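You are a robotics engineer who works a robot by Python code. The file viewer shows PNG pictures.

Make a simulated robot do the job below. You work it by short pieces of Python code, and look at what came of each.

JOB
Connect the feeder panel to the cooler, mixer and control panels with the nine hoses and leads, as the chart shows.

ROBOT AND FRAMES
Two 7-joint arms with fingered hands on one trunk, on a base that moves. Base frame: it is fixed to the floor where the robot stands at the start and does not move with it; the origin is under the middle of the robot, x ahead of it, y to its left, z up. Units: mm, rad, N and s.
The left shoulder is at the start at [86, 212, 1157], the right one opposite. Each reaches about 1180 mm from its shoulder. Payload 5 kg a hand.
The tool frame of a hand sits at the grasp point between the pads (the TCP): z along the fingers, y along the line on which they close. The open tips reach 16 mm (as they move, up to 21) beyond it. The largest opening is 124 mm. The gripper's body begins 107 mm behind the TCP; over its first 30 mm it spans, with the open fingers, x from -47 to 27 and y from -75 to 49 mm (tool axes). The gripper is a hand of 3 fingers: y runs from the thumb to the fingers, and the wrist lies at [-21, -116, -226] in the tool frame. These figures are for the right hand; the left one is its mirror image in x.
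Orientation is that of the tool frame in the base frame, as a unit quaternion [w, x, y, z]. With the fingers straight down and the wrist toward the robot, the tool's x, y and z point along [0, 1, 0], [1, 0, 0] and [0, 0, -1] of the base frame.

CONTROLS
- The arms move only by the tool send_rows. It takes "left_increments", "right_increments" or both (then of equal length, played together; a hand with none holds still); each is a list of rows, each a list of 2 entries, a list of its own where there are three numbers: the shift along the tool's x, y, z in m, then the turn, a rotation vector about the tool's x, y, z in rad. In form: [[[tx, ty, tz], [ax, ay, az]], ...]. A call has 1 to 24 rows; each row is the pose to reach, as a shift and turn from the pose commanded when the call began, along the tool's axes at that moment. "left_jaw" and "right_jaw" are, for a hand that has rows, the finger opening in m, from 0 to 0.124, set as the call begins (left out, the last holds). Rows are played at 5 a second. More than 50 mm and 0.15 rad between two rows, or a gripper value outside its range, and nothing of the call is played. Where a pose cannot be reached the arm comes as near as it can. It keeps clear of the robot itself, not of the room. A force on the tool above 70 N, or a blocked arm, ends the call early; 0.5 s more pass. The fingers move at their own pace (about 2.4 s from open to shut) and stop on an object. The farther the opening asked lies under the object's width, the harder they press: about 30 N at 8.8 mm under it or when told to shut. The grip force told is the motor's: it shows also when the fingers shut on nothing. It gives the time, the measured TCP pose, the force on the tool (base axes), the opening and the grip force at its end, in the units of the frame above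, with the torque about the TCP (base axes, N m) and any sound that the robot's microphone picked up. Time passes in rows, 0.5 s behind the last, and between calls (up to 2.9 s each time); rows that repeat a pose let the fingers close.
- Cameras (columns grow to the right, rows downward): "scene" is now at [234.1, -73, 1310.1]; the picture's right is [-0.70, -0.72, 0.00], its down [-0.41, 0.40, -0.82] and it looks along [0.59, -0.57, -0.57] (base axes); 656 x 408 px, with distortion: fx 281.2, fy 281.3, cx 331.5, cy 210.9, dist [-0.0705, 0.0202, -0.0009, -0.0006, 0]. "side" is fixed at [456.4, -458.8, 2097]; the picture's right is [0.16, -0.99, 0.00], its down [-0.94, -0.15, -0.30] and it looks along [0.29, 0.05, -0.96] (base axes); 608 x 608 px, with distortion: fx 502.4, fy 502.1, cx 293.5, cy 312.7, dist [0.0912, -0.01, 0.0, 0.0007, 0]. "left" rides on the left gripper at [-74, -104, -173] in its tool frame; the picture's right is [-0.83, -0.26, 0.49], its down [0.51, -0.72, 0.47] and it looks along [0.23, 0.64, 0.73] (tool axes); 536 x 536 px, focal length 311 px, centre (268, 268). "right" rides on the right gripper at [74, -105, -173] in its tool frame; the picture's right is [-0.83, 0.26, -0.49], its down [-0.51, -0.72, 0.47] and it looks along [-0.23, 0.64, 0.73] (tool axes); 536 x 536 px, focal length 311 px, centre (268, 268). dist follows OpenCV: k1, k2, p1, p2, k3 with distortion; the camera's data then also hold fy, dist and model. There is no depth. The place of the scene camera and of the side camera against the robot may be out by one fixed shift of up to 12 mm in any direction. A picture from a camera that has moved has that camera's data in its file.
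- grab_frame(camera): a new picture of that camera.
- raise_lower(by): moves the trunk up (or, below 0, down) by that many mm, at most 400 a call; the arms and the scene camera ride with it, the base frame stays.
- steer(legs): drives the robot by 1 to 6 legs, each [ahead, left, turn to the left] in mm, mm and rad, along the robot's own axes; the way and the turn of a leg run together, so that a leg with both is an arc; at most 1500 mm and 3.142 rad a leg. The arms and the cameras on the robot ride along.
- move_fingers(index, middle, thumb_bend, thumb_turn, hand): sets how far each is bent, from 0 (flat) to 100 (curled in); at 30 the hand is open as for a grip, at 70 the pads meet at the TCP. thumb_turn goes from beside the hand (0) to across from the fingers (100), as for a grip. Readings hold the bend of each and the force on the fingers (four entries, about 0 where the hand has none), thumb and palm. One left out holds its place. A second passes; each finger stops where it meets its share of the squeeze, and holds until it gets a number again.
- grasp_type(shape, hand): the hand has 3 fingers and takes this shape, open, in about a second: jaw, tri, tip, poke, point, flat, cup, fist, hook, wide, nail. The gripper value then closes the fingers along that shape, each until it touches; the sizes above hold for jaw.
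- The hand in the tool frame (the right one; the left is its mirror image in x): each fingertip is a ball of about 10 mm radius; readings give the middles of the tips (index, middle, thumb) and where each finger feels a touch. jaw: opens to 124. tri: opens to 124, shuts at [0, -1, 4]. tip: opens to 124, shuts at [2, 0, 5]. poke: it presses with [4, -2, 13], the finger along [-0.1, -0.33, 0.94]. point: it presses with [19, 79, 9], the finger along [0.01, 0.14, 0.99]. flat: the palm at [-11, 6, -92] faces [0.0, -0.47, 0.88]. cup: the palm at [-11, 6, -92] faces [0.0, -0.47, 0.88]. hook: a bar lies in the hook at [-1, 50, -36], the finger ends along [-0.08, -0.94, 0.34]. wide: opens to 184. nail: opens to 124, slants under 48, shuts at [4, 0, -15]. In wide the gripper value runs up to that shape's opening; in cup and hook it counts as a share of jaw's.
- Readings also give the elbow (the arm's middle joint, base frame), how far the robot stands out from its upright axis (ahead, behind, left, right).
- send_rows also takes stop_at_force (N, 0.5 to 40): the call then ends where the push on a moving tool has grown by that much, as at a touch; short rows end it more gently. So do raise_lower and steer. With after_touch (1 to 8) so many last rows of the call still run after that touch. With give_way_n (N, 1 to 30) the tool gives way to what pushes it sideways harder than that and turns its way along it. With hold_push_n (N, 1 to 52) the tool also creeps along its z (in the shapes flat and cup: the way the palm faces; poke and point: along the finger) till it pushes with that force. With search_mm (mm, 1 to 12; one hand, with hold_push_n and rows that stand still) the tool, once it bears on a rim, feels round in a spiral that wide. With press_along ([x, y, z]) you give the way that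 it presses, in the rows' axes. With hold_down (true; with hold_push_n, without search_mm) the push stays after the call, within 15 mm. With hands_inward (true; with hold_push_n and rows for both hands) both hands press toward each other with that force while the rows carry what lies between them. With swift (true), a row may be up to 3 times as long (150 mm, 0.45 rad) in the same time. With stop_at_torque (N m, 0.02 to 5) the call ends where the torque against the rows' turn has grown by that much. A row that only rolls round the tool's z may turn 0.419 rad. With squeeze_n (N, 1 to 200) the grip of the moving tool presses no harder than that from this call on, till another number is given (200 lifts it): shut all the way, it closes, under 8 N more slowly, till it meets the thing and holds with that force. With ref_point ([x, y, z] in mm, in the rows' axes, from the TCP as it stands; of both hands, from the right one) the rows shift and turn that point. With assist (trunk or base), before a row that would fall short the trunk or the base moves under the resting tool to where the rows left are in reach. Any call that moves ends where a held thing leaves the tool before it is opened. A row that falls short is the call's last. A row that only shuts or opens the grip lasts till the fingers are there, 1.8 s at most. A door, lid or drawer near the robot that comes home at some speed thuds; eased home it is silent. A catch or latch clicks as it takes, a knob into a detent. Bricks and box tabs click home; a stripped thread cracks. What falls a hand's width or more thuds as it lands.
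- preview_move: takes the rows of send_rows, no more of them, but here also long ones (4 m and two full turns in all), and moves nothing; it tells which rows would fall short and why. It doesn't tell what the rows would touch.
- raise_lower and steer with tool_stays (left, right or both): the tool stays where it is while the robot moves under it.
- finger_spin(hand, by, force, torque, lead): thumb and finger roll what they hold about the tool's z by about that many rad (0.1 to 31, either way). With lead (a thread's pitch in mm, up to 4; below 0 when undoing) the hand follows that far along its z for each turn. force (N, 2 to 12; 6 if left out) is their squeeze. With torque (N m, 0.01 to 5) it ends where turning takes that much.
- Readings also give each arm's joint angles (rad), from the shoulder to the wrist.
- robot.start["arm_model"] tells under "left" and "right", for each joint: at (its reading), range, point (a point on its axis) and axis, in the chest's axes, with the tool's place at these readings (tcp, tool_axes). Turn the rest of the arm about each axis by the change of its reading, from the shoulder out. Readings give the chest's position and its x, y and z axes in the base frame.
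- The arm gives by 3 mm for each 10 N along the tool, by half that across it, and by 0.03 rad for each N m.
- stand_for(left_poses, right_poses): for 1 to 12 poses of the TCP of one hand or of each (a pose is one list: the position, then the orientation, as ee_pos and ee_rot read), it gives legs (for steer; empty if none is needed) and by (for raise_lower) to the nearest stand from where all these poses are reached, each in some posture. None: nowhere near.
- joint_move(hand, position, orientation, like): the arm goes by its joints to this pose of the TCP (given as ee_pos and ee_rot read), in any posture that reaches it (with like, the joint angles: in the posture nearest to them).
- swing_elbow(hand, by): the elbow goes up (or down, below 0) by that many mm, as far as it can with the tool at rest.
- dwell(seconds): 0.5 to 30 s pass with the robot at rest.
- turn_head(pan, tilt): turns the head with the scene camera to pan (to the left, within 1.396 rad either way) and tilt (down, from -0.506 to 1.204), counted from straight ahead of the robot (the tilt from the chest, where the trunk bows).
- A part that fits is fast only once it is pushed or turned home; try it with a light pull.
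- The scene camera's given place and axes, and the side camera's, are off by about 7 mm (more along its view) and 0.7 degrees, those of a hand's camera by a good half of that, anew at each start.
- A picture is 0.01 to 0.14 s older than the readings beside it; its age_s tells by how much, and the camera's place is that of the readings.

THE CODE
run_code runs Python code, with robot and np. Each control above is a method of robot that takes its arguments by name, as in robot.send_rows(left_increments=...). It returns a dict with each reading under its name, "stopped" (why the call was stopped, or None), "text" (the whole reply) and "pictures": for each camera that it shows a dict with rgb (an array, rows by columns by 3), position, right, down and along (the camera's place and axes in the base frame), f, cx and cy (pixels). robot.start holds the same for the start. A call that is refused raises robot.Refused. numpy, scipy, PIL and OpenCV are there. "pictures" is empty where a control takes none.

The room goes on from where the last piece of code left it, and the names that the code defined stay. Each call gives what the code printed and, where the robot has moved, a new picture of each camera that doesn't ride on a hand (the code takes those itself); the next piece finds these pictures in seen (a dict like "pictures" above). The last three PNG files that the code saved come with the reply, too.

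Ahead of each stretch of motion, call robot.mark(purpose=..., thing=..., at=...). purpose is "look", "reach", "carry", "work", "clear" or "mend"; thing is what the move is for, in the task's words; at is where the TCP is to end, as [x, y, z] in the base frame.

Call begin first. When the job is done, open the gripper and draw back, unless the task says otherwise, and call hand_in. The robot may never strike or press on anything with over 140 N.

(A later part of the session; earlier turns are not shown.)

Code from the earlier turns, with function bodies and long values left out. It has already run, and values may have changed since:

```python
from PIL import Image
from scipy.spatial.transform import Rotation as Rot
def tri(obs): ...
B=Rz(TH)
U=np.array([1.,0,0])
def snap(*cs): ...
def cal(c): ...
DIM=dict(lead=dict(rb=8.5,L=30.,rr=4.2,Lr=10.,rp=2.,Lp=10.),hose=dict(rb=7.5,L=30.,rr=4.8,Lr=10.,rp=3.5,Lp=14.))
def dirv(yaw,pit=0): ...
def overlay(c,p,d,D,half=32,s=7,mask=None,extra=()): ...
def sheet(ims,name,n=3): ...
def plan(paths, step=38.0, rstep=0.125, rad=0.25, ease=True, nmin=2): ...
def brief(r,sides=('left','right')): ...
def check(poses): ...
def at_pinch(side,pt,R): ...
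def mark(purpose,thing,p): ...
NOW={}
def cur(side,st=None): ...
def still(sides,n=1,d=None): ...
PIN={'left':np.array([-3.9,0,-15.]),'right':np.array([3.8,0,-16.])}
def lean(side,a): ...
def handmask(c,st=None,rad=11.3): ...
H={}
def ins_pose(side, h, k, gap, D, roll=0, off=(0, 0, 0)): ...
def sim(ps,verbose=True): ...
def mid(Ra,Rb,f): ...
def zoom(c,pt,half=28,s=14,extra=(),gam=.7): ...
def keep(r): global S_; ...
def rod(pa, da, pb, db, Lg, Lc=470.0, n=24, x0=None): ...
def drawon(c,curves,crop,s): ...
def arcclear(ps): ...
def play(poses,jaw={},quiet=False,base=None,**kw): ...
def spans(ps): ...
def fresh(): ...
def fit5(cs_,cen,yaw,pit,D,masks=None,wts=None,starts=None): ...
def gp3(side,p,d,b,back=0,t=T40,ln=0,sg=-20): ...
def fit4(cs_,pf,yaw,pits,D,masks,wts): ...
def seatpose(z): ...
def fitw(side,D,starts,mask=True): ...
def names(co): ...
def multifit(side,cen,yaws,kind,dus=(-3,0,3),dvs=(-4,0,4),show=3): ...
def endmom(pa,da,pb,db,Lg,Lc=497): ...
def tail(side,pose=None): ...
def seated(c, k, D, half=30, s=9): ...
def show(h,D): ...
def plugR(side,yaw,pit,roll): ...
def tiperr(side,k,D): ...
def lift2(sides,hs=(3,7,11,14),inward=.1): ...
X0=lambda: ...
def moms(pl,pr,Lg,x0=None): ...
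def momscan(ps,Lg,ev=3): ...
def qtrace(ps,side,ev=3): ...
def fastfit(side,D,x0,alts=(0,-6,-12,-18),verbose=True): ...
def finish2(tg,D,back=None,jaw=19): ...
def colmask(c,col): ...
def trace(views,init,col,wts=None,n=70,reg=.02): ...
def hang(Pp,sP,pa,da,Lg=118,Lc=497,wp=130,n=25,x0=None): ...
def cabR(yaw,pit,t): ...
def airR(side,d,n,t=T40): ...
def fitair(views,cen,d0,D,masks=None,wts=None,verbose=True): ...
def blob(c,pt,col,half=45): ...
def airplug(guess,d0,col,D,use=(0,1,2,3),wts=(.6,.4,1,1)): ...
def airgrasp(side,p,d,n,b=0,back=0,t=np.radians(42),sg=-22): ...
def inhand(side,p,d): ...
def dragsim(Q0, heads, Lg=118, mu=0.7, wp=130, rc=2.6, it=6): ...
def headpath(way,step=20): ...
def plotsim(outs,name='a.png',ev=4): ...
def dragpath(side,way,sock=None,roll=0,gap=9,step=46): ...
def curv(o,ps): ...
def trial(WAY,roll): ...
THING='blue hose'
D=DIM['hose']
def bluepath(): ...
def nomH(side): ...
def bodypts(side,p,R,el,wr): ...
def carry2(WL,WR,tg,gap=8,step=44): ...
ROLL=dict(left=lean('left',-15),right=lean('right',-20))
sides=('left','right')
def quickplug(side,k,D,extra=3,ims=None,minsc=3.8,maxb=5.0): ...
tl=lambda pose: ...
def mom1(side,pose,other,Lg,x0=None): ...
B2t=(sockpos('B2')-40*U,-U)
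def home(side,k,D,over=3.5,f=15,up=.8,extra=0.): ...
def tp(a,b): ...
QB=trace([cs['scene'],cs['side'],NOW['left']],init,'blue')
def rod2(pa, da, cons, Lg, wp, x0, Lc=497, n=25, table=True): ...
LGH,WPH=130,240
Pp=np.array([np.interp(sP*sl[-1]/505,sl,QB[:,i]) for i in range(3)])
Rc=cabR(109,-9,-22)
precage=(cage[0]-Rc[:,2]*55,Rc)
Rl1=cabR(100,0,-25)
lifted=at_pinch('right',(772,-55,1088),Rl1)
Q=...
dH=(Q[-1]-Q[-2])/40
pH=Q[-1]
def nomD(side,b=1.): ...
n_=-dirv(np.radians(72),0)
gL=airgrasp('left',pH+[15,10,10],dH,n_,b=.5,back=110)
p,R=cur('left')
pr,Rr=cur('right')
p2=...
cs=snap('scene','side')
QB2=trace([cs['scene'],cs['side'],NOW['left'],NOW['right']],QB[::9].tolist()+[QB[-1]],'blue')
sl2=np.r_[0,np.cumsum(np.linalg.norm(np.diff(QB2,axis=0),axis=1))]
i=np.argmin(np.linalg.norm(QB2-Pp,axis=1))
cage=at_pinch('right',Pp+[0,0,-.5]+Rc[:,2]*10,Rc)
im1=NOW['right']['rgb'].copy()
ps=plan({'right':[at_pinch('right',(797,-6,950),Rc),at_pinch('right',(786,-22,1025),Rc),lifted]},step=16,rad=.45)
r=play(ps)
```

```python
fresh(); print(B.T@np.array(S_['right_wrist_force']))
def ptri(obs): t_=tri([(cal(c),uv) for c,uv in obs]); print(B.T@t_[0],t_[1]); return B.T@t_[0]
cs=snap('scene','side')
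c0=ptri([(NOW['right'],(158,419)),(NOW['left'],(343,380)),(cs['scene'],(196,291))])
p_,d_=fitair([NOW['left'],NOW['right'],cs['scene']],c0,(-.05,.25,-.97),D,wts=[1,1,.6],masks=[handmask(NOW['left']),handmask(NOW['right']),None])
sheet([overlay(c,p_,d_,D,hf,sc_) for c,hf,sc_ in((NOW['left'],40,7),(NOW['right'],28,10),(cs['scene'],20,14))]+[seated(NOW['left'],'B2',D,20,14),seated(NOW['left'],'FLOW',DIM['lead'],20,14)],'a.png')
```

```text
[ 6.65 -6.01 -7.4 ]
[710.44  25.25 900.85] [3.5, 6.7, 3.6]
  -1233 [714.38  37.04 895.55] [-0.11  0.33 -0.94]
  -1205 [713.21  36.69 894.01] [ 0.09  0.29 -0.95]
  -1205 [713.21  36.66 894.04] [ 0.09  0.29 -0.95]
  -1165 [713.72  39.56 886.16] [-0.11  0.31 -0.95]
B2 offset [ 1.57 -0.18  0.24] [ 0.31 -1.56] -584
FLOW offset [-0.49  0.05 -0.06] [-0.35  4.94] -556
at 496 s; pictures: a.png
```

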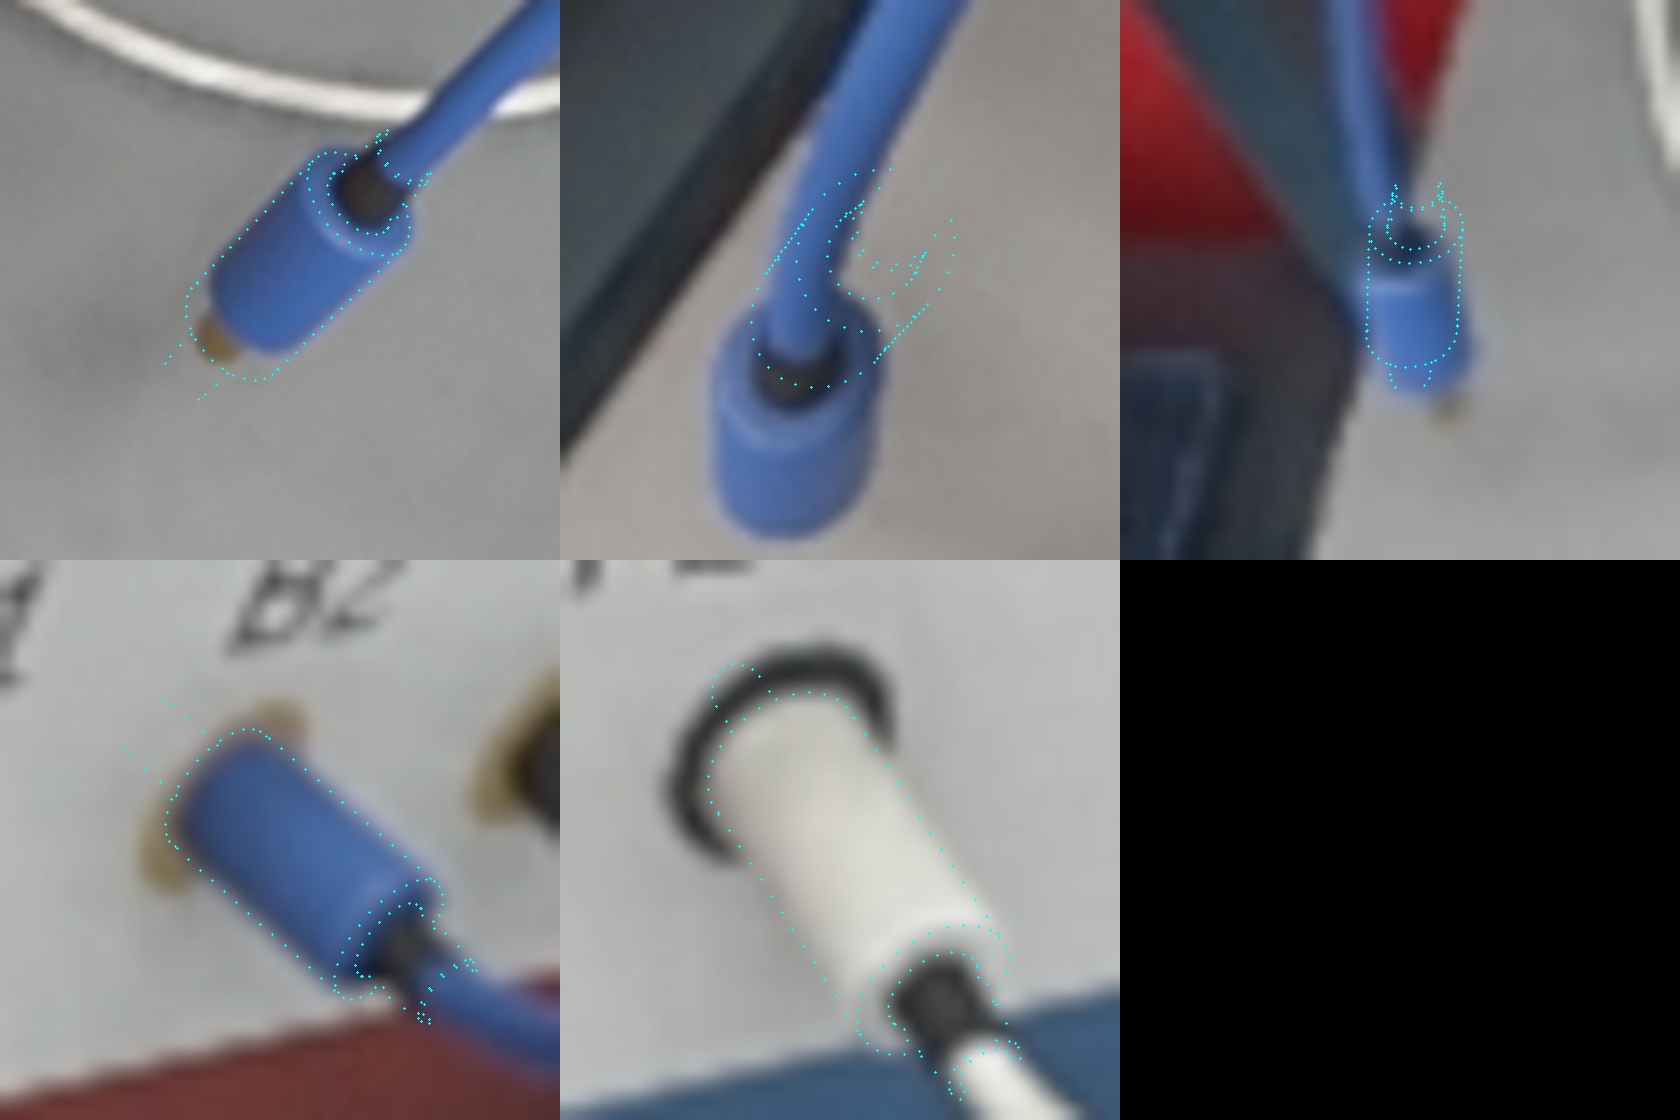

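```python
pr,Rr=cur('right'); e=pr+np.array([18,-20,-3.]); mark('mend',THING,e)
r=play({'right':[(pr+(e-pr)*(1-np.cos(np.pi*i/5))/2,Rr) for i in range(1,6)]})
```

```text
t 497.8 stopped None {}
  >> right joints allow a turn about the tool's z of: [1.745, -0.873]
  right pinch [ 788.73  -76.15 1083.71] F [-0.57  0.28 -1.1 ] gap 0.0 grip 14.3 ff [0.0, 0.1, 0.0, 0.0, 0.0, 0.0] elb [ 645. -645. 1263.] q [ 1.58  0.42 -1.53  1.95  0.76 -1.12  1.65]
at 498 s; pictures: scene, side
```

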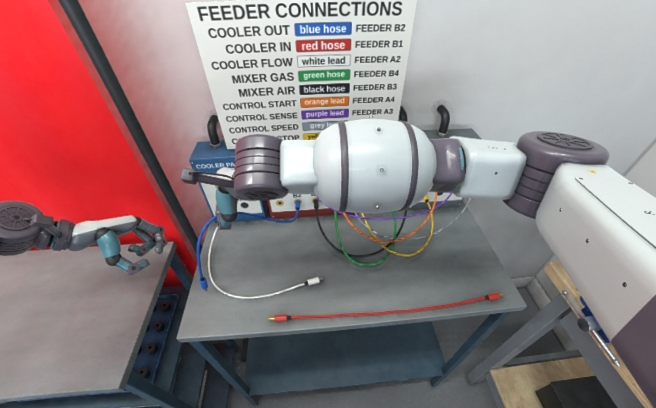

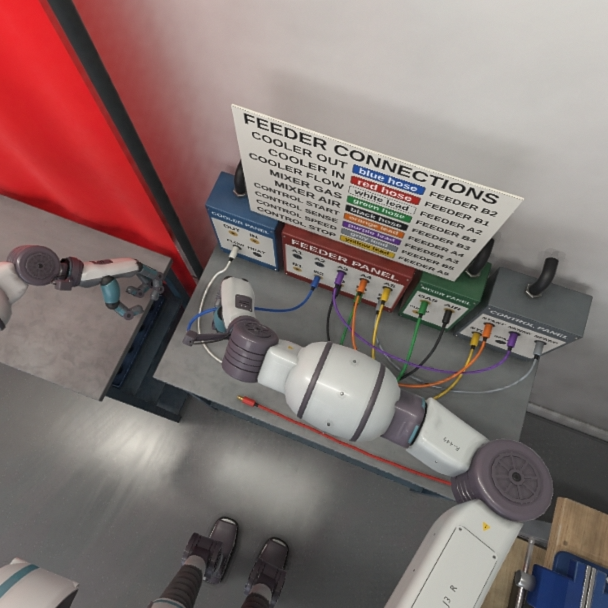

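```python
def hangfit(guess,d0):
    fresh(); cs=snap('scene','side'); vs=[NOW['left'],NOW['right'],cs['scene']]
    c0=ptri([(c,blob(c,guess,'blue',22)) for c in vs])
    p_,d_=fitair(vs,c0,d0,D,wts=[1,1,.6],masks=[handmask(NOW['left']),handmask(NOW['right']),None])
    sheet([overlay(c,p_,d_,D,hf,sc_) for c,hf,sc_ in((NOW['left'],40,7),(NOW['right'],28,10),(cs['scene'],20,14))],'a.png'); return p_,d_
p_,d_=hangfit((725,8,897),(-.1,.1,-.98))
print(NOW['left']['st']['t'],robot.grab_frame(camera='left')['t'] if 't' in robot.grab_frame(camera='left') else '')
Image.fromarray(np.hstack([NOW['left']['rgb'],NOW['right']['rgb']])).save('b.png')
```

```text
[728.56  11.83 902.96] [2.3, 1.9, 1.8]
  -1442 [726.83  11.64 888.39] [-0.11  0.16 -0.98]
  -1442 [726.81  11.66 888.37] [-0.11  0.16 -0.98]
  -1442 [726.83  11.69 888.33] [-0.11  0.16 -0.98]
  -1442 [726.78  11.61 887.99] [-0.11  0.15 -0.98]
497.8
at 502 s; pictures: a.png, b.png
```

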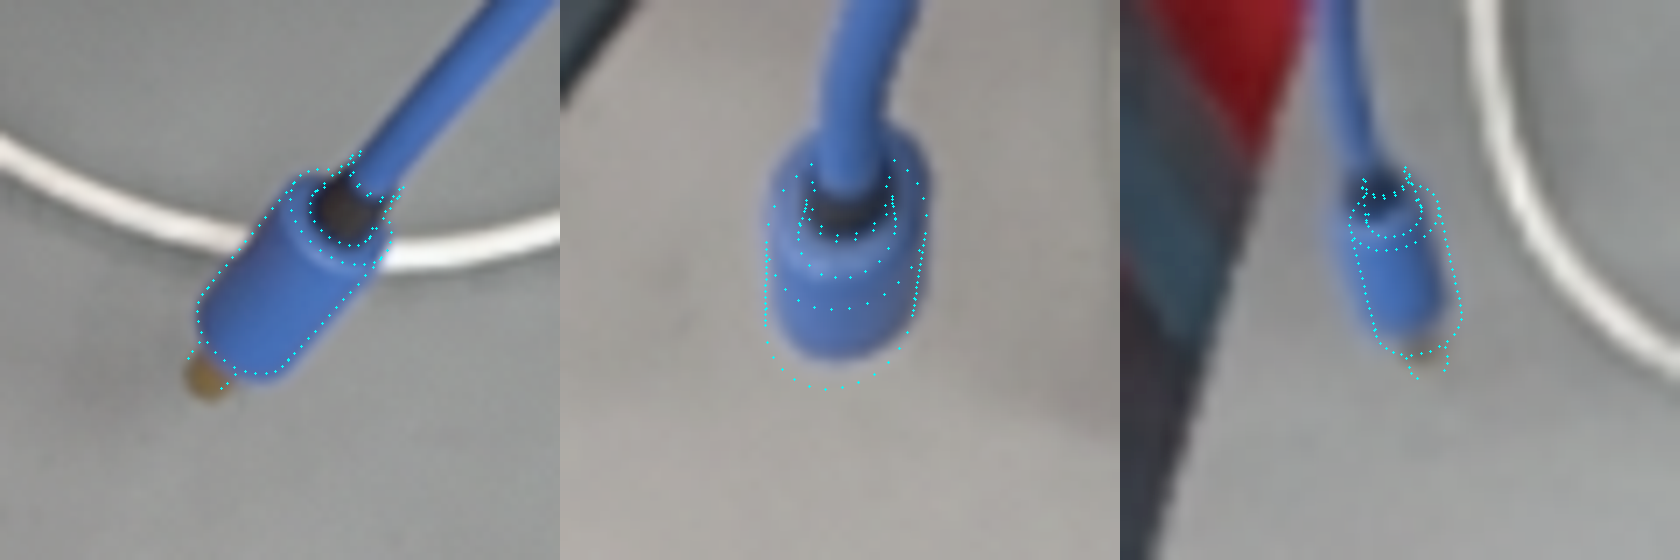

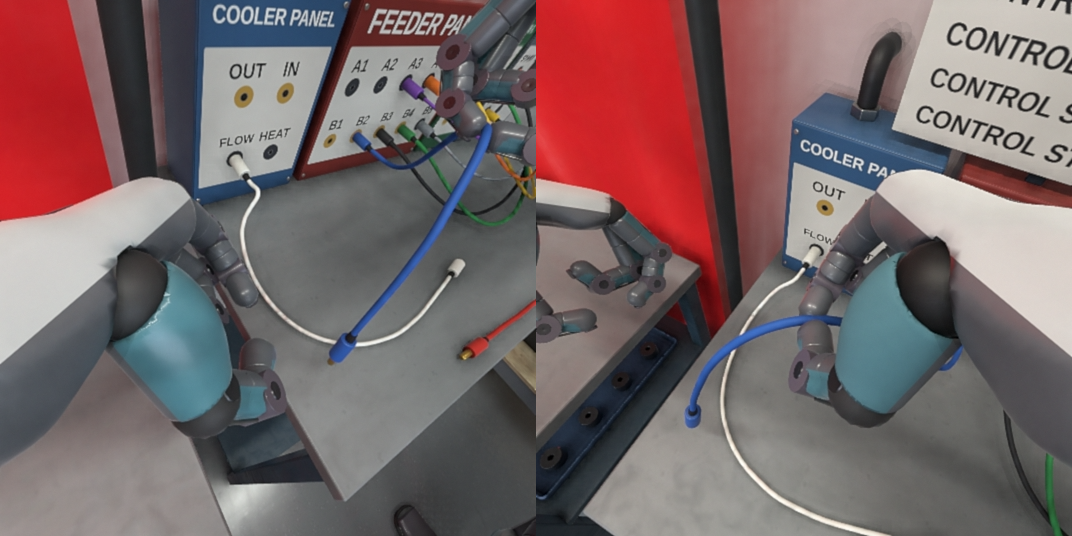

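```python
pr,Rr=cur('right'); P0=pr+Rr@PIN['right']-Rr[:,2]*8
Qh=rod2(B2t[0],-U,[(293,P0,None)],LGH,WPH,Q); print(Qh[-1],(Qh[-1]-Qh[-2])/40)
for P1,yw,pt in(((789,-76,1055),100,0),((775,-100,1035),95,-5),((760,-120,1015),90,-10),((750,-140,995),85,-10),((755,-150,975),85,-10)):
  for cl in(0,1):
    P1=np.array(P1,float)+[0,0,8]; tipp=np.array([725,14,853.]); Qx=Qh+(P1-P0)*np.clip(np.minimum(np.arange(27)/15,(26-np.arange(27))/11),0,1)[:,None]; d=(Qh[-1]-Qh[-2])/40
    for it in range(3):
        Qx=rod2(B2t[0],-U,[(293,P1,dirv(np.radians(yw),np.radians(pt)) if cl else None),(536.9,tipp-15.5*d,None)],LGH,WPH,Qx); d=(Qx[-1]-Qx[-2])/40
    print(P1,cl,'front',np.round(Qx[-1]),'yaw %.0f pitch %.0f'%(np.degrees(np.arctan2(d[1],d[0])),np.degrees(np.arcsin(d[2]))),'free chord',round(np.linalg.norm(P1-tipp)),'B2 chord',round(np.linalg.norm(P1-B2t[0])))
```

```text
[744.74  20.55 873.75] [-0.08  0.18 -0.99]
[ 789.  -76. 1063.] 0 front [727.  14. 867.] yaw 170 pitch -77 free chord 237 B2 chord 266
[ 789.  -76. 1071.] 1 front [729.  14. 867.] yaw 172 pitch -75 free chord 244 B2 chord 270
[ 775. -100. 1043.] 0 front [727.  13. 866.] yaw 143 pitch -75 free chord 227 B2 chord 252
[ 775. -100. 1051.] 1 front [729.  13. 866.] yaw 154 pitch -70 free chord 234 B2 chord 256
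[ 760. -120. 1023.] 0 front [725.  12. 865.] yaw 102 pitch -73 free chord 219 B2 chord 245
[ 760. -120. 1031.] 1 front [729.  12. 864.] yaw 140 pitch -65 free chord 226 B2 chord 248
[ 750. -140. 1003.] 0 front [724.  11. 865.] yaw 83 pitch -67 free chord 216 B2 chord 237
[ 750. -140. 1011.] 1 front [729.  10. 863.] yaw 130 pitch -58 free chord 222 B2 chord 240
[ 755. -150.  983.] 0 front [726.  11. 864.] yaw 109 pitch -64 free chord 211 B2 chord 223
[ 755. -150.  991.] 1 front [731.  10. 862.] yaw 135 pitch -49 free chord 216 B2 chord 225
at 502 s; pictures: none, as the robot has not moved
```

```python
pr,Rr=cur('right'); e=pr+np.array([-14,-10,-35.])
dE=np.array([-.08,.2,-.97]); dE/=np.linalg.norm(dE); pE=np.array([727,12,866.]); n_=-dirv(np.radians(72),0)
g=airgrasp('left',pE,dE,n_,b=.5,back=42); mark('mend',THING,g[0])
pl=plan({'left':[g]},step=18)['left']; n=len(pl)
ps={'left':pl,'right':[(pr+(e-pr)*(1-np.cos(np.pi*min(1,i/(n-2))))/2,Rr) for i in range(1,n+1)]}; sim(ps); print(check(ps).split('\n')[0])
r=play(ps)
```

```text
sim left joint margin 0.72 (j4) least clearance (94, 'table', 11) elbow [ 328.  385. 1246.]
 sim right joint margin 0.53 (j4) least clearance (152, 'panel', 8) elbow [ 635. -656. 1239.]
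 arm to arm 138 row 7 (np.int64(8), np.int64(16)) rows 8 pinch span max 206
every row is in reach
t 503.4 stopped None {}
  >> left joints allow a turn about the tool's z of: [2.967, -2.967]
  >> right joints allow a turn about the tool's z of: [1.745, -6.283]
  left pinch [741.58  31.98 919.16] F [ 0.85 -0.12 -0.5 ] gap 27.2 grip 0.1 ff [0.0, 0.1, 0.0, 0.0, 0.0, 0.1] elb [ 329.  385. 1248.] q [ 1.09  1.27 -1.31  1.79  1.97 -0.62  0.04]
  right pinch [ 775.93  -84.89 1048.36] F [-0.11 -0.43  0.  ] gap 0.0 grip 14.3 ff [0.1, 0.0, 0.0, 0.1, 0.0, 0.0] elb [ 636. -656. 1243.] q [ 1.53  0.45 -1.56  1.98  0.69 -1.1   1.68]
at 503 s; pictures: scene, side
```

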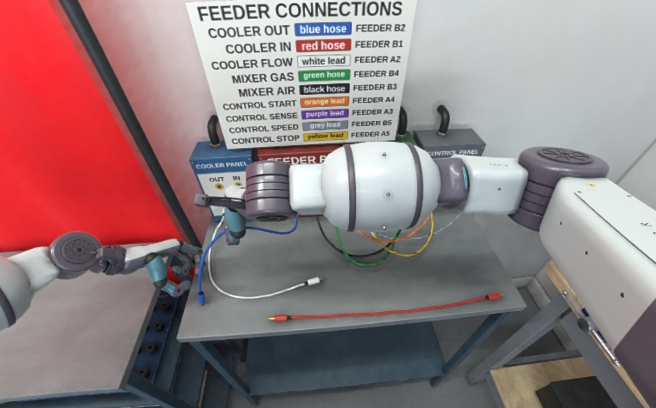

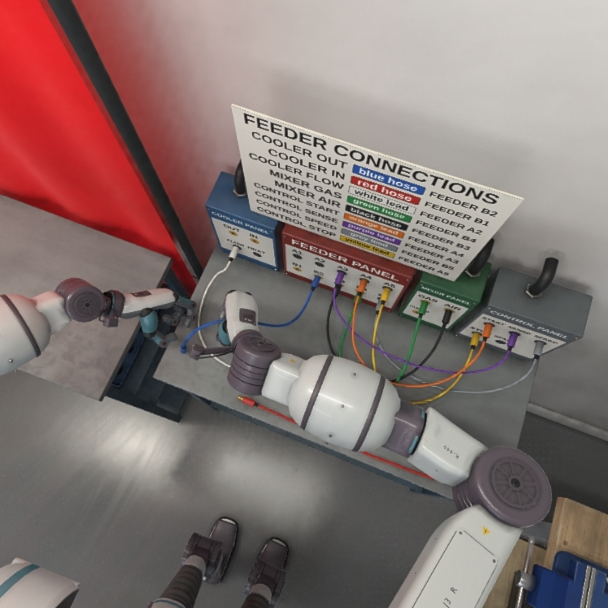

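```python
p_,d_=hangfit((727,10,880),(-.08,.15,-.98))
Image.fromarray(np.hstack([NOW['left']['rgb'],NOW['right']['rgb']])).save('b.png'); print(p_+15.5*d_)
```

```text
[715.03  19.33 886.8 ] [7.6, 9.8, 2.9]
  -1076 [715.49  25.54 870.01] [ 0.11  0.33 -0.94]
  -981 [717.75  28.71 858.48] [ 0.1   0.33 -0.94]
  -974 [718.12  28.64 857.31] [ 0.1   0.33 -0.94]
  -972 [716.9   29.08 860.44] [ 0.11  0.33 -0.94]
[717.21  30.64 855.48]
at 503 s; pictures: a.png, b.png
```

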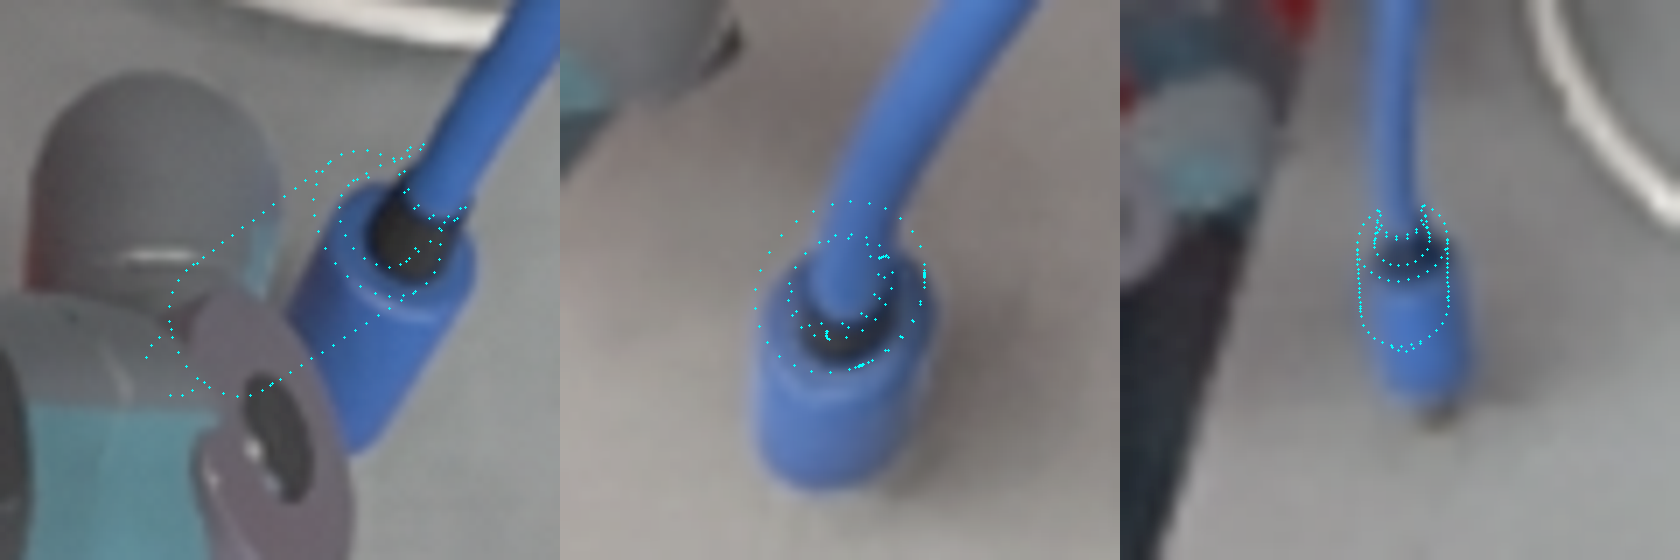

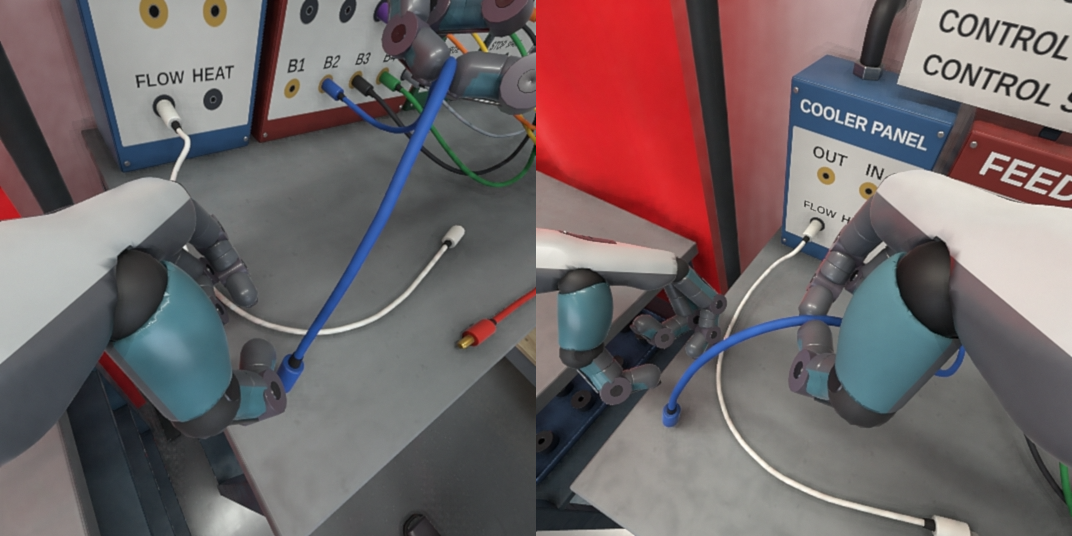

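```python
cs=snap('scene','side'); vs=[NOW['left'],NOW['right'],cs['scene']]
tl_=ptri([(NOW['left'],(298.5,358)),(NOW['right'],(136,405)),(cs['scene'],(201,293))])
d0=np.array([-.12,.12,-.98]); d0/=np.linalg.norm(d0)
p_,d_=fitair(vs,tl_+25*d0,d0,D,wts=[1,1,.6],masks=[handmask(NOW['left']),handmask(NOW['right']),None]); print(p_+15.5*d_)
sheet([overlay(c,p_,d_,D,hf,sc_) for c,hf,sc_ in((NOW['left'],40,7),(NOW['right'],28,10),(cs['scene'],20,14))],'a.png')
```

```text
[710.21  11.96 900.14] [1.7, 3.8, 2.7]
  -1286 [705.4   18.96 867.89] [-0.13  0.18 -0.98]
  -1286 [705.43  18.93 867.89] [-0.13  0.18 -0.98]
  -1286 [705.5   18.84 867.86] [-0.13  0.17 -0.98]
  -1286 [705.48  18.84 867.89] [-0.13  0.17 -0.98]
[703.35  21.7  852.77]
at 503 s; pictures: a.png
```

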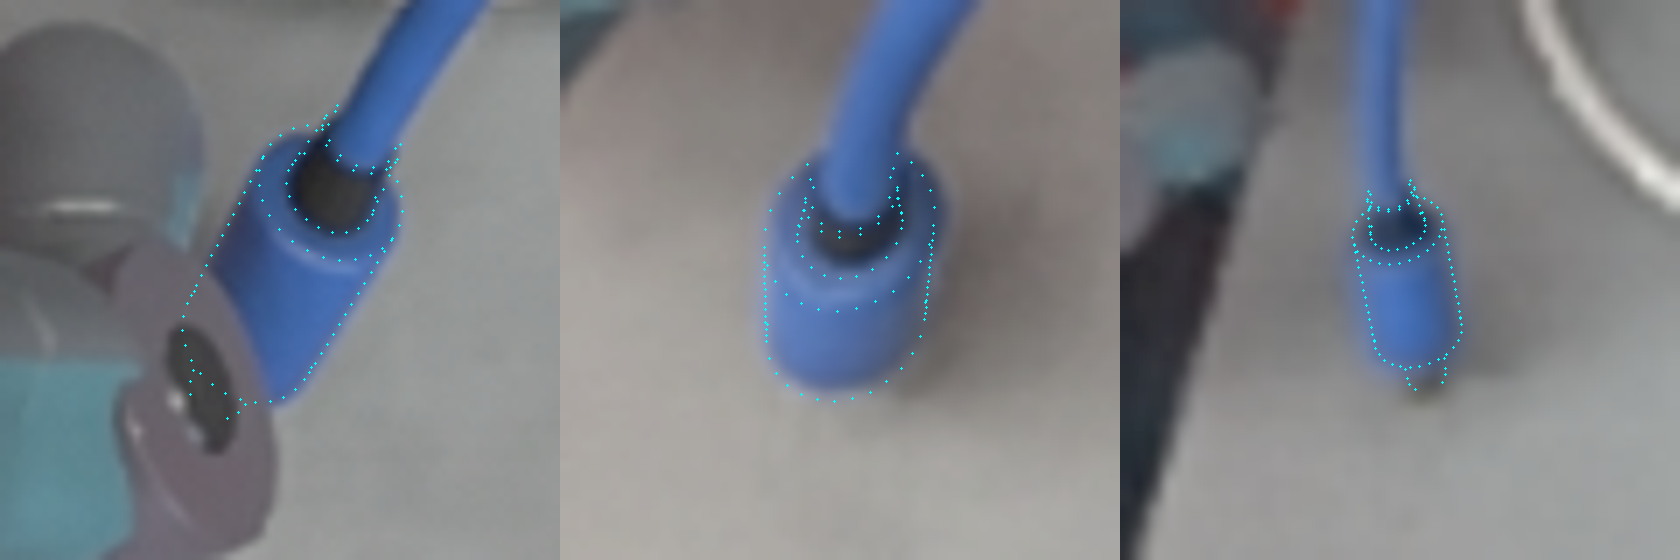

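```python
p_=p_+d_*1.2
g=airgrasp('left',p_,d_,n_,b=.8); g1=airgrasp('left',p_,d_,n_,b=.8,back=22); mark('reach',THING,g[0])
ps=plan({'left':[g1,g]},step=11,rad=.3); sim(ps); r=play(ps)
x_=inhand('left',p_,d_)
H['left']=fastfit('left',D,x_,alts=(0,)); cs=snap('scene')
p2,d2=fitair([NOW['left'],NOW['right'],cs['scene']],p_-15*d_,d_,D,wts=[1,1,.6],masks=[handmask(NOW['left']),handmask(NOW['right']),None]); inhand('left',p2,d2)
p,R=cur('left'); tp_=[p+R@np.array(S_['left_fingertips'][i]) for i in(0,2)]
sheet([show(H['left'],D),overlay(NOW['left'],p2,d2,D,40,7),zoom(NOW['right'],p2-22*d2,40,7,tp_)],'a.png')
```

```text
sim left joint margin 0.69 (j4) least clearance (60, 'table', 8) elbow [ 323.  385. 1240.]
 arm to arm 138 row 0 (np.int64(8), np.int64(16)) rows 6 pinch span max 200
t 504.9 stopped None {}
  >> left joints allow a turn about the tool's z of: [2.967, -2.967]
  left pinch [707.72  16.4  888.92] F [ 1.16 -0.15  0.2 ] gap 27.2 grip 0.2 ff [0.0, 0.1, 0.1, 0.1, 0.0, 0.1] elb [ 323.  384. 1239.] q [ 1.03  1.27 -1.33  1.82  1.96 -0.59  0.06]
s -22.7 y 0.9 below 0.8 slant 42.2 yaw -0.1
left s -22.8 y 0.6 below 0.8 slant 41.7 yaw 0.2 scores [(42, np.float64(4.8))]
  -1218 [706.03  18.66 867.67] [-0.11  0.17 -0.98]
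  -1218 [706.02  18.69 867.66] [-0.11  0.17 -0.98]
  -1218 [706.03  18.68 867.64] [-0.11  0.17 -0.98]
  -1218 [706.02  18.66 867.65] [-0.11  0.17 -0.98]
s -21.6 y 1.1 below 0.8 slant 42.3 yaw 1.2
at 505 s; pictures: scene, side, a.png
```

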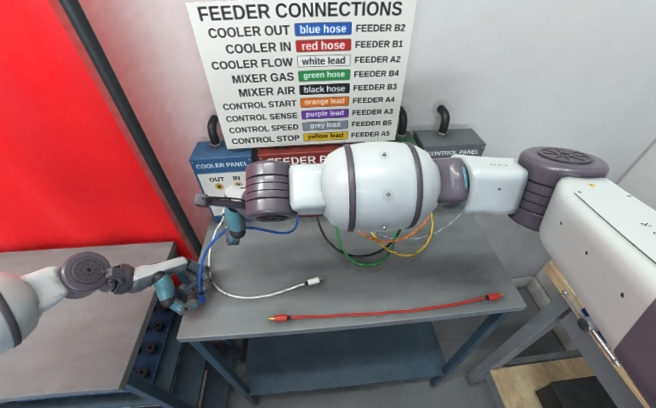

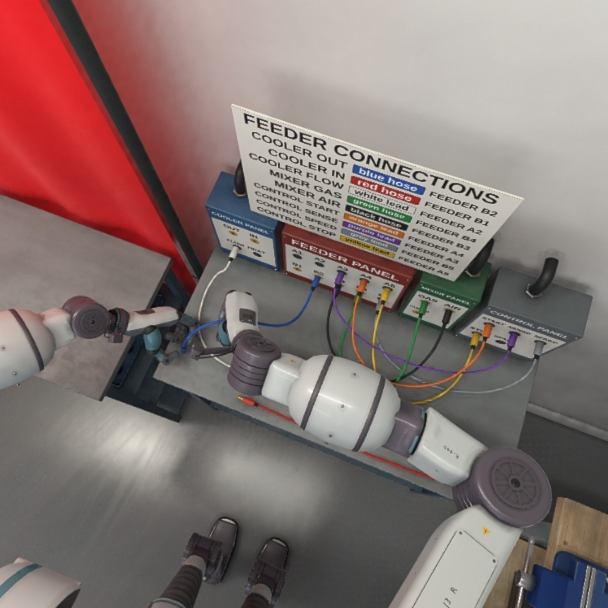

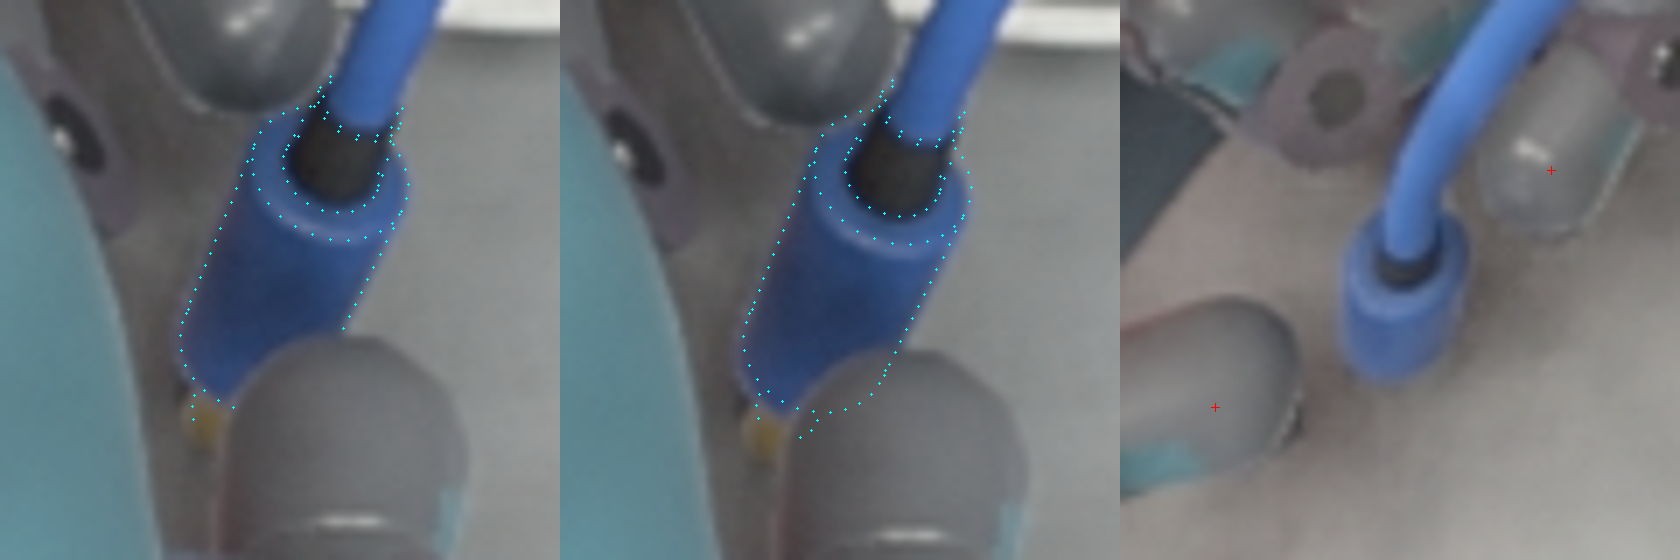

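```python
print(S_['left_fingertips'])
nn=n_-d_*(n_@d_); nn/=np.linalg.norm(nn)
r=keep(robot.send_rows(**still(('left',),2,d=dict(left=nn*.8)),left_jaw=0,squeeze_n=200)); brief(r,['left']); print(S_['left_fingertips'],S_['left_touch'])
if r['left_finger_gap']>12: r=keep(robot.send_rows(**still(('left',),1),left_jaw=0)); brief(r,['left'])
H['left']=fastfit('left',D,H['left']['x']+[0,0,.7,0,0],alts=(0,-3,3)); sheet([show(H['left'],D),zoom(NOW['right'],p2-22*d2,40,7)],'a.png')
```

```text
[[-5.2, 24.2, -14.8], [12.2, -3.9, -57.5], [-3.2, -24.2, -15.2]]
t 506.4 stopped None {}
  >> left joints allow a turn about the tool's z of: [2.967, -2.967]
  left pinch [708.1   15.53 889.27] F [-0.26  0.25 -0.1 ] gap 9.1 grip 29.4 ff [24.1, 0.0, 0.0, 0.0, 24.1, 0.0] elb [ 325.  387. 1239.] q [ 1.03  1.27 -1.33  1.82  1.96 -0.59  0.06]
[[-6.1, 13.0, -14.0], [12.5, -5.4, -62.5], [-2.2, -16.3, -17.6]] [[-0.9, 6.0, -9.0], None, [1.3, -7.4, -10.8]]
Traceback (most recent call last):
  File "code235", line 5, in <module>
    H['left']=fastfit('left',D,H['left']['x']+[0,0,.7,0,0],alts=(0,-3,3)); sheet([show(H['left'],D),zoom(NOW['right'],p2-22*d2,40,7)],'a.png')
                               ~~~~~~~~~~~~~~^~~~~~~~~~~~~
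ValueError: operands could not be broadcast together with shapes (7,) (5,)
at 506 s; pictures: scene, side
```

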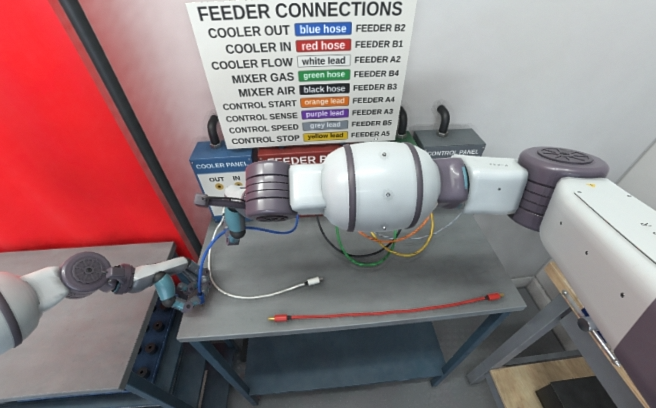

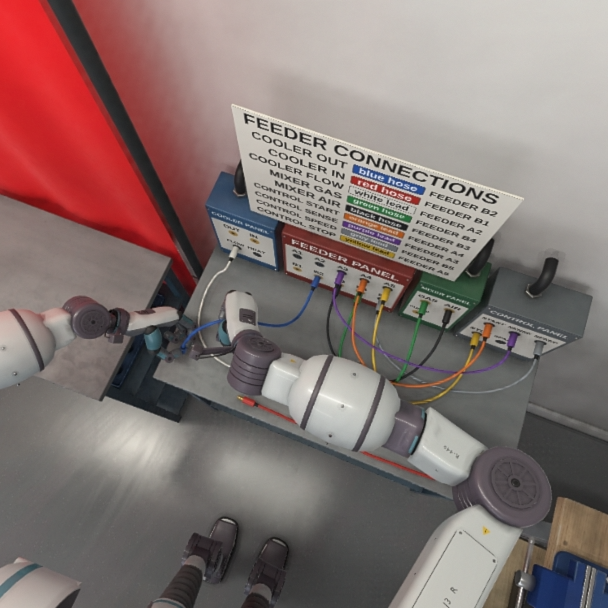

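```python
H['left']=fastfit('left',D,H['left']['x'][:5]+[0,0,.7,0,0],alts=(0,-3,3)); sheet([show(H['left'],D),zoom(NOW['right'],p2-22*d2,40,7)],'a.png')
def ringscan(ps,ev=2,Lc=204):
    for i in sorted(set(list(range(0,len(ps['left']),ev))+[len(ps['left'])-1])):
        pose=ps['left'][i]; a1,b1=tail('left',pose); pr,Rr=ps['right'][i]; P_=pr+Rr@PIN['right']-Rr[:,2]*8; t_=Rr@np.array([np.cos(np.radians(22)),0,np.sin(np.radians(22))])
        Q=rod(a1,b1,P_,t_,LGH,Lc,n=12); e=(Q[1]-Q[0])/np.linalg.norm(Q[1]-Q[0]); k_=2*(e-b1)/(Lc/12)*1000; y_=pose[1][:,1]; dn=np.cross(y_,b1); dn*=np.sign(dn@pose[1][:,2])
        print(i,'down %.1f lat %.1f'%(k_@dn,k_@y_),'chord',round(np.linalg.norm(a1-P_)),'B2',round(np.linalg.norm(P_-B2t[0])))
ROLL['left']=lean('left',-8); e=ins_pose('left',H['left'],'OUT',6,D,ROLL['left']); p,R=cur('left'); pr,Rr=cur('right')
def blueout(L1,L2,L3,R1,R2,R3,R4):
    return plan({'left':[at_pinch('left',L1,mid(R,plugR('left',70,-45,0),.5)),at_pinch('left',L2[:3],plugR('left',*L2[3:])),at_pinch('left',L3[:3],plugR('left',*L3[3:])),e],
      'right':[at_pinch('right',x[:3],cabR(x[3],x[4],-25)) for x in(R1,R2,R3,R4)]},step=36,rstep=.125,rad=.45)
ps=blueout((745,50,925),(820,75,965,58,-32,-3),(905,35,997,24,-7,-7),(773,-85,1045,96,0),(768,-88,1030,84,0),(768,-88,1010,68,3),(775,-88,1000,58,3))
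print(len(ps['left']),check(ps).split('\n')[0]); sim(ps); ringscan(ps); qtrace(ps,'left',3); qtrace(ps,'right',6)
```

```text
left s -23.7 y 0.5 below 0.5 slant 40.9 yaw -1.3 scores [(41, np.float64(4.9)), (41, np.float64(4.9)), (41, np.float64(4.9))]
19 every row is in reach
 sim left joint margin 0.60 (j4) least clearance (52, 'panel', 11) elbow [ 466.  322. 1261.]
 sim right joint margin 0.31 (j6) least clearance (158, 'panel', 8) elbow [ 631. -571. 1159.]
 arm to arm 83 row 16 (np.int64(8), np.int64(13)) rows 19 pinch span max 193
0 down -3.3 lat 2.8 chord 187 B2 264
2 down -9.8 lat -4.0 chord 173 B2 263
4 down -12.6 lat -8.5 chord 167 B2 262
6 down -12.6 lat -12.4 chord 166 B2 260
8 down -10.2 lat -16.7 chord 165 B2 258
10 down -5.8 lat -19.0 chord 164 B2 256
12 down -1.3 lat -18.8 chord 166 B2 253
14 down 1.6 lat -15.9 chord 170 B2 250
16 down 2.2 lat -11.8 chord 175 B2 246
18 down 1.9 lat -8.4 chord 179 B2 243
0 [ 1.07  1.28 -1.34  1.84  1.86 -0.58  0.12] [ 322.  387. 1247.]
3 [ 1.2   1.29 -1.36  1.9   1.44 -0.65  0.27] [ 331.  388. 1267.]
6 [ 1.28  1.24 -1.36  1.91  1.19 -0.76  0.19] [ 358.  380. 1268.]
9 [ 1.34  1.18 -1.38  1.89  1.08 -0.78 -0.04] [ 387.  367. 1266.]
12 [ 1.39  1.11 -1.41  1.84  1.08 -0.74 -0.39] [ 415.  354. 1265.]
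15 [ 1.44  1.05 -1.45  1.76  1.27 -0.65 -0.86] [ 444.  338. 1266.]
18 [ 1.45  0.99 -1.44  1.66  1.55 -0.62 -1.33] [ 466.  322. 1261.]
0 [ 1.53  0.44 -1.56  1.98  0.68 -1.11  1.69] [ 635. -654. 1237.]
6 [ 1.48  0.4  -1.56  2.01  0.55 -1.31  1.91] [ 636. -635. 1215.]
12 [ 1.41  0.34 -1.56  2.01  0.42 -1.51  2.16] [ 633. -607. 1183.]
18 [ 1.36  0.27 -1.55  1.95  0.36 -1.7   2.33] [ 631. -571. 1159.]
at 506 s; pictures: scene, side, a.png
```

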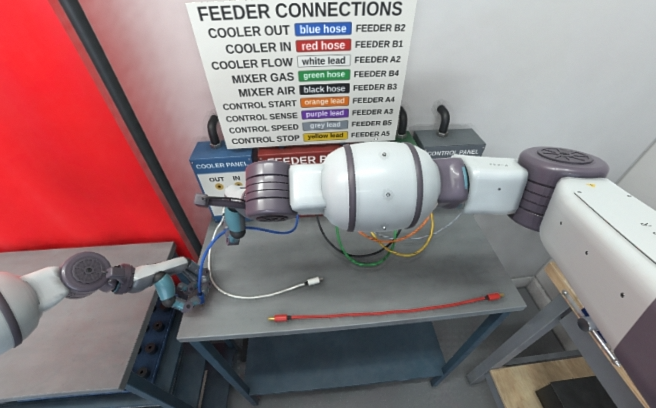

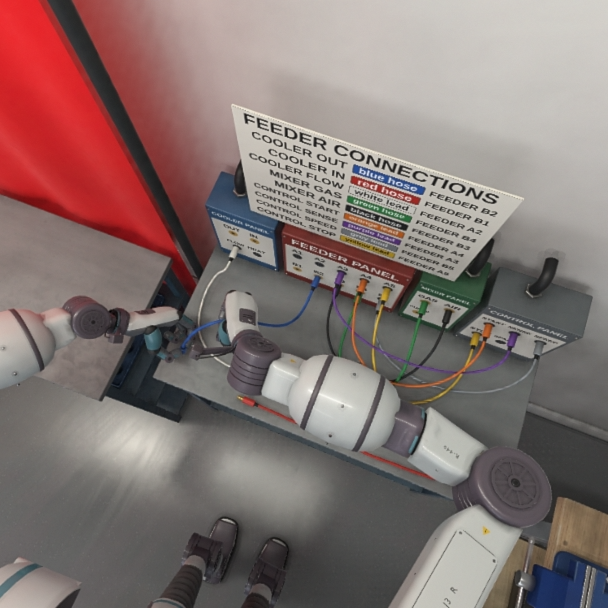

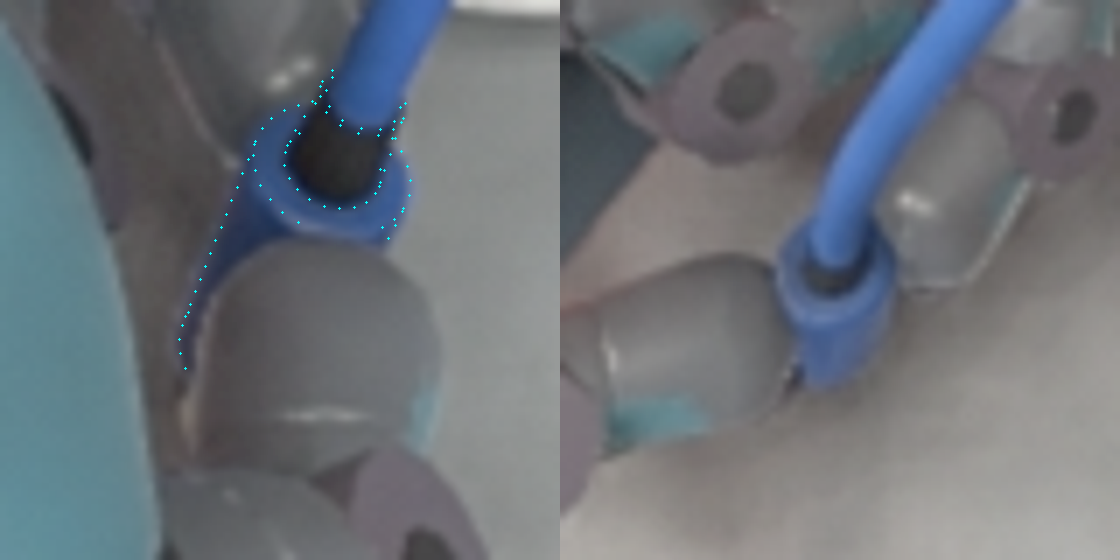

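```python
def natural(t,d,Lc=204):
    ax=np.cross(t,d); an=np.arctan2(np.linalg.norm(ax),t@d); ax/=np.linalg.norm(ax); s=(np.arange(40)+.5)/40
    return Rot.from_rotvec(np.outer(an*(2*s-s*s),ax)).apply(t).mean(0)*Lc
tR=lambda Rr:Rr@np.array([np.cos(np.radians(22)),0,np.sin(np.radians(22))])
ringP=lambda pose:pose[0]+pose[1]@PIN['right']-pose[1][:,2]*8
p,R=cur('left'); pr,Rr=cur('right'); Re=cabR(52,0,-25); e=ins_pose('left',H['left'],'OUT',6,D,ROLL['left'])
a_e=tail('left',e)[0]; Pe=a_e+U*10-natural(tR(Re),U)*.975; P0=ringP((pr,Rr)); err0=tail('left')[0]-(P0+natural(tR(Rr),R@H['left']['d'])); erre=a_e-(Pe+natural(tR(Re),U)); print(Pe,err0,erre)
Rm=plugR('left',62,-33,-3); WLp=[];WRp=[]
for f in(.2,.4,.6,.8,1):
    Rl_=mid(R,Rm,f/.45) if f<.45 else mid(Rm,e[1],(f-.45)/.55); Rr_=mid(Rr,Re,f); P_=P0+(Pe-P0)*f
    a=P_+natural(tR(Rr_),Rl_@H['left']['d'])+err0*(1-f)+erre*f
    WLp.append((a-Rl_@(H['left']['a']-40*H['left']['d']),Rl_)); WRp.append(at_pinch('right',P_+Rr_[:,2]*8,Rr_)); print(np.round(WLp[-1][0]+Rl_@PIN['left']))
ps=plan({'left':WLp,'right':WRp},step=36,rstep=.125,rad=.45)
print(len(ps['left']),check(ps).split('\n')[0]); sim(ps); ringscan(ps); qtrace(ps,'left',3); qtrace(ps,'right',6)
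hm=ins_pose('left',H['left'],'OUT',-18,D,ROLL['left']); ringscan({'left':[hm],'right':[ps['right'][-1]]})
```

```text
[759.08 -65.96 998.94] [-30.04 -13.24  -6.16] [-14.69  -1.45  -0.1 ]
[762.  63. 903.]
[811.  94. 935.]
[872.  84. 960.]
[922.  45. 982.]
[ 949.  -11. 1003.]
19 every row is in reach
 sim left joint margin 0.66 (j4) least clearance (52, 'panel', 11) elbow [ 464.  321. 1254.]
 sim right joint margin 0.17 (j6) least clearance (159, 'panel', 8) elbow [ 635. -521. 1153.]
 arm to arm 77 row 18 (np.int64(4), np.int64(9)) rows 19 pinch span max 196
0 down -2.0 lat 3.9 chord 189 B2 264
2 down -5.8 lat 0.1 chord 186 B2 263
4 down -8.1 lat -2.6 chord 184 B2 263
6 down -9.9 lat -5.6 chord 184 B2 263
8 down -8.9 lat -9.1 chord 182 B2 263
10 down -6.2 lat -12.5 chord 181 B2 263
12 down -2.7 lat -14.0 chord 180 B2 264
14 down 0.5 lat -13.8 chord 179 B2 265
16 down 2.8 lat -12.5 chord 179 B2 266
18 down 3.5 lat -10.1 chord 182 B2 266
0 [ 1.06  1.27 -1.34  1.82  1.88 -0.6   0.08] [ 326.  385. 1243.]
3 [ 1.18  1.25 -1.36  1.82  1.53 -0.66  0.14] [ 342.  383. 1256.]
6 [ 1.26  1.23 -1.37  1.85  1.18 -0.74  0.18] [ 359.  378. 1262.]
9 [ 1.32  1.17 -1.37  1.8   1.17 -0.7  -0.15] [ 386.  367. 1260.]
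12 [ 1.37  1.1  -1.39  1.74  1.28 -0.65 -0.57] [ 417.  351. 1259.]
15 [ 1.41  1.04 -1.4   1.69  1.43 -0.63 -1.02] [ 446.  334. 1257.]
18 [ 1.42  0.99 -1.4   1.66  1.53 -0.64 -1.33] [ 464.  321. 1254.]
0 [ 1.52  0.44 -1.56  1.98  0.67 -1.13  1.71] [ 636. -652. 1236.]
6 [ 1.46  0.35 -1.56  1.99  0.5  -1.4   2.01] [ 639. -611. 1204.]
12 [ 1.41  0.25 -1.57  1.95  0.43 -1.65  2.24] [ 640. -563. 1176.]
18 [ 1.36  0.16 -1.56  1.89  0.39 -1.83  2.4 ] [ 635. -521. 1153.]
0 down -1.8 lat 25.9 chord 205 B2 266
at 506 s; pictures: scene, side
```

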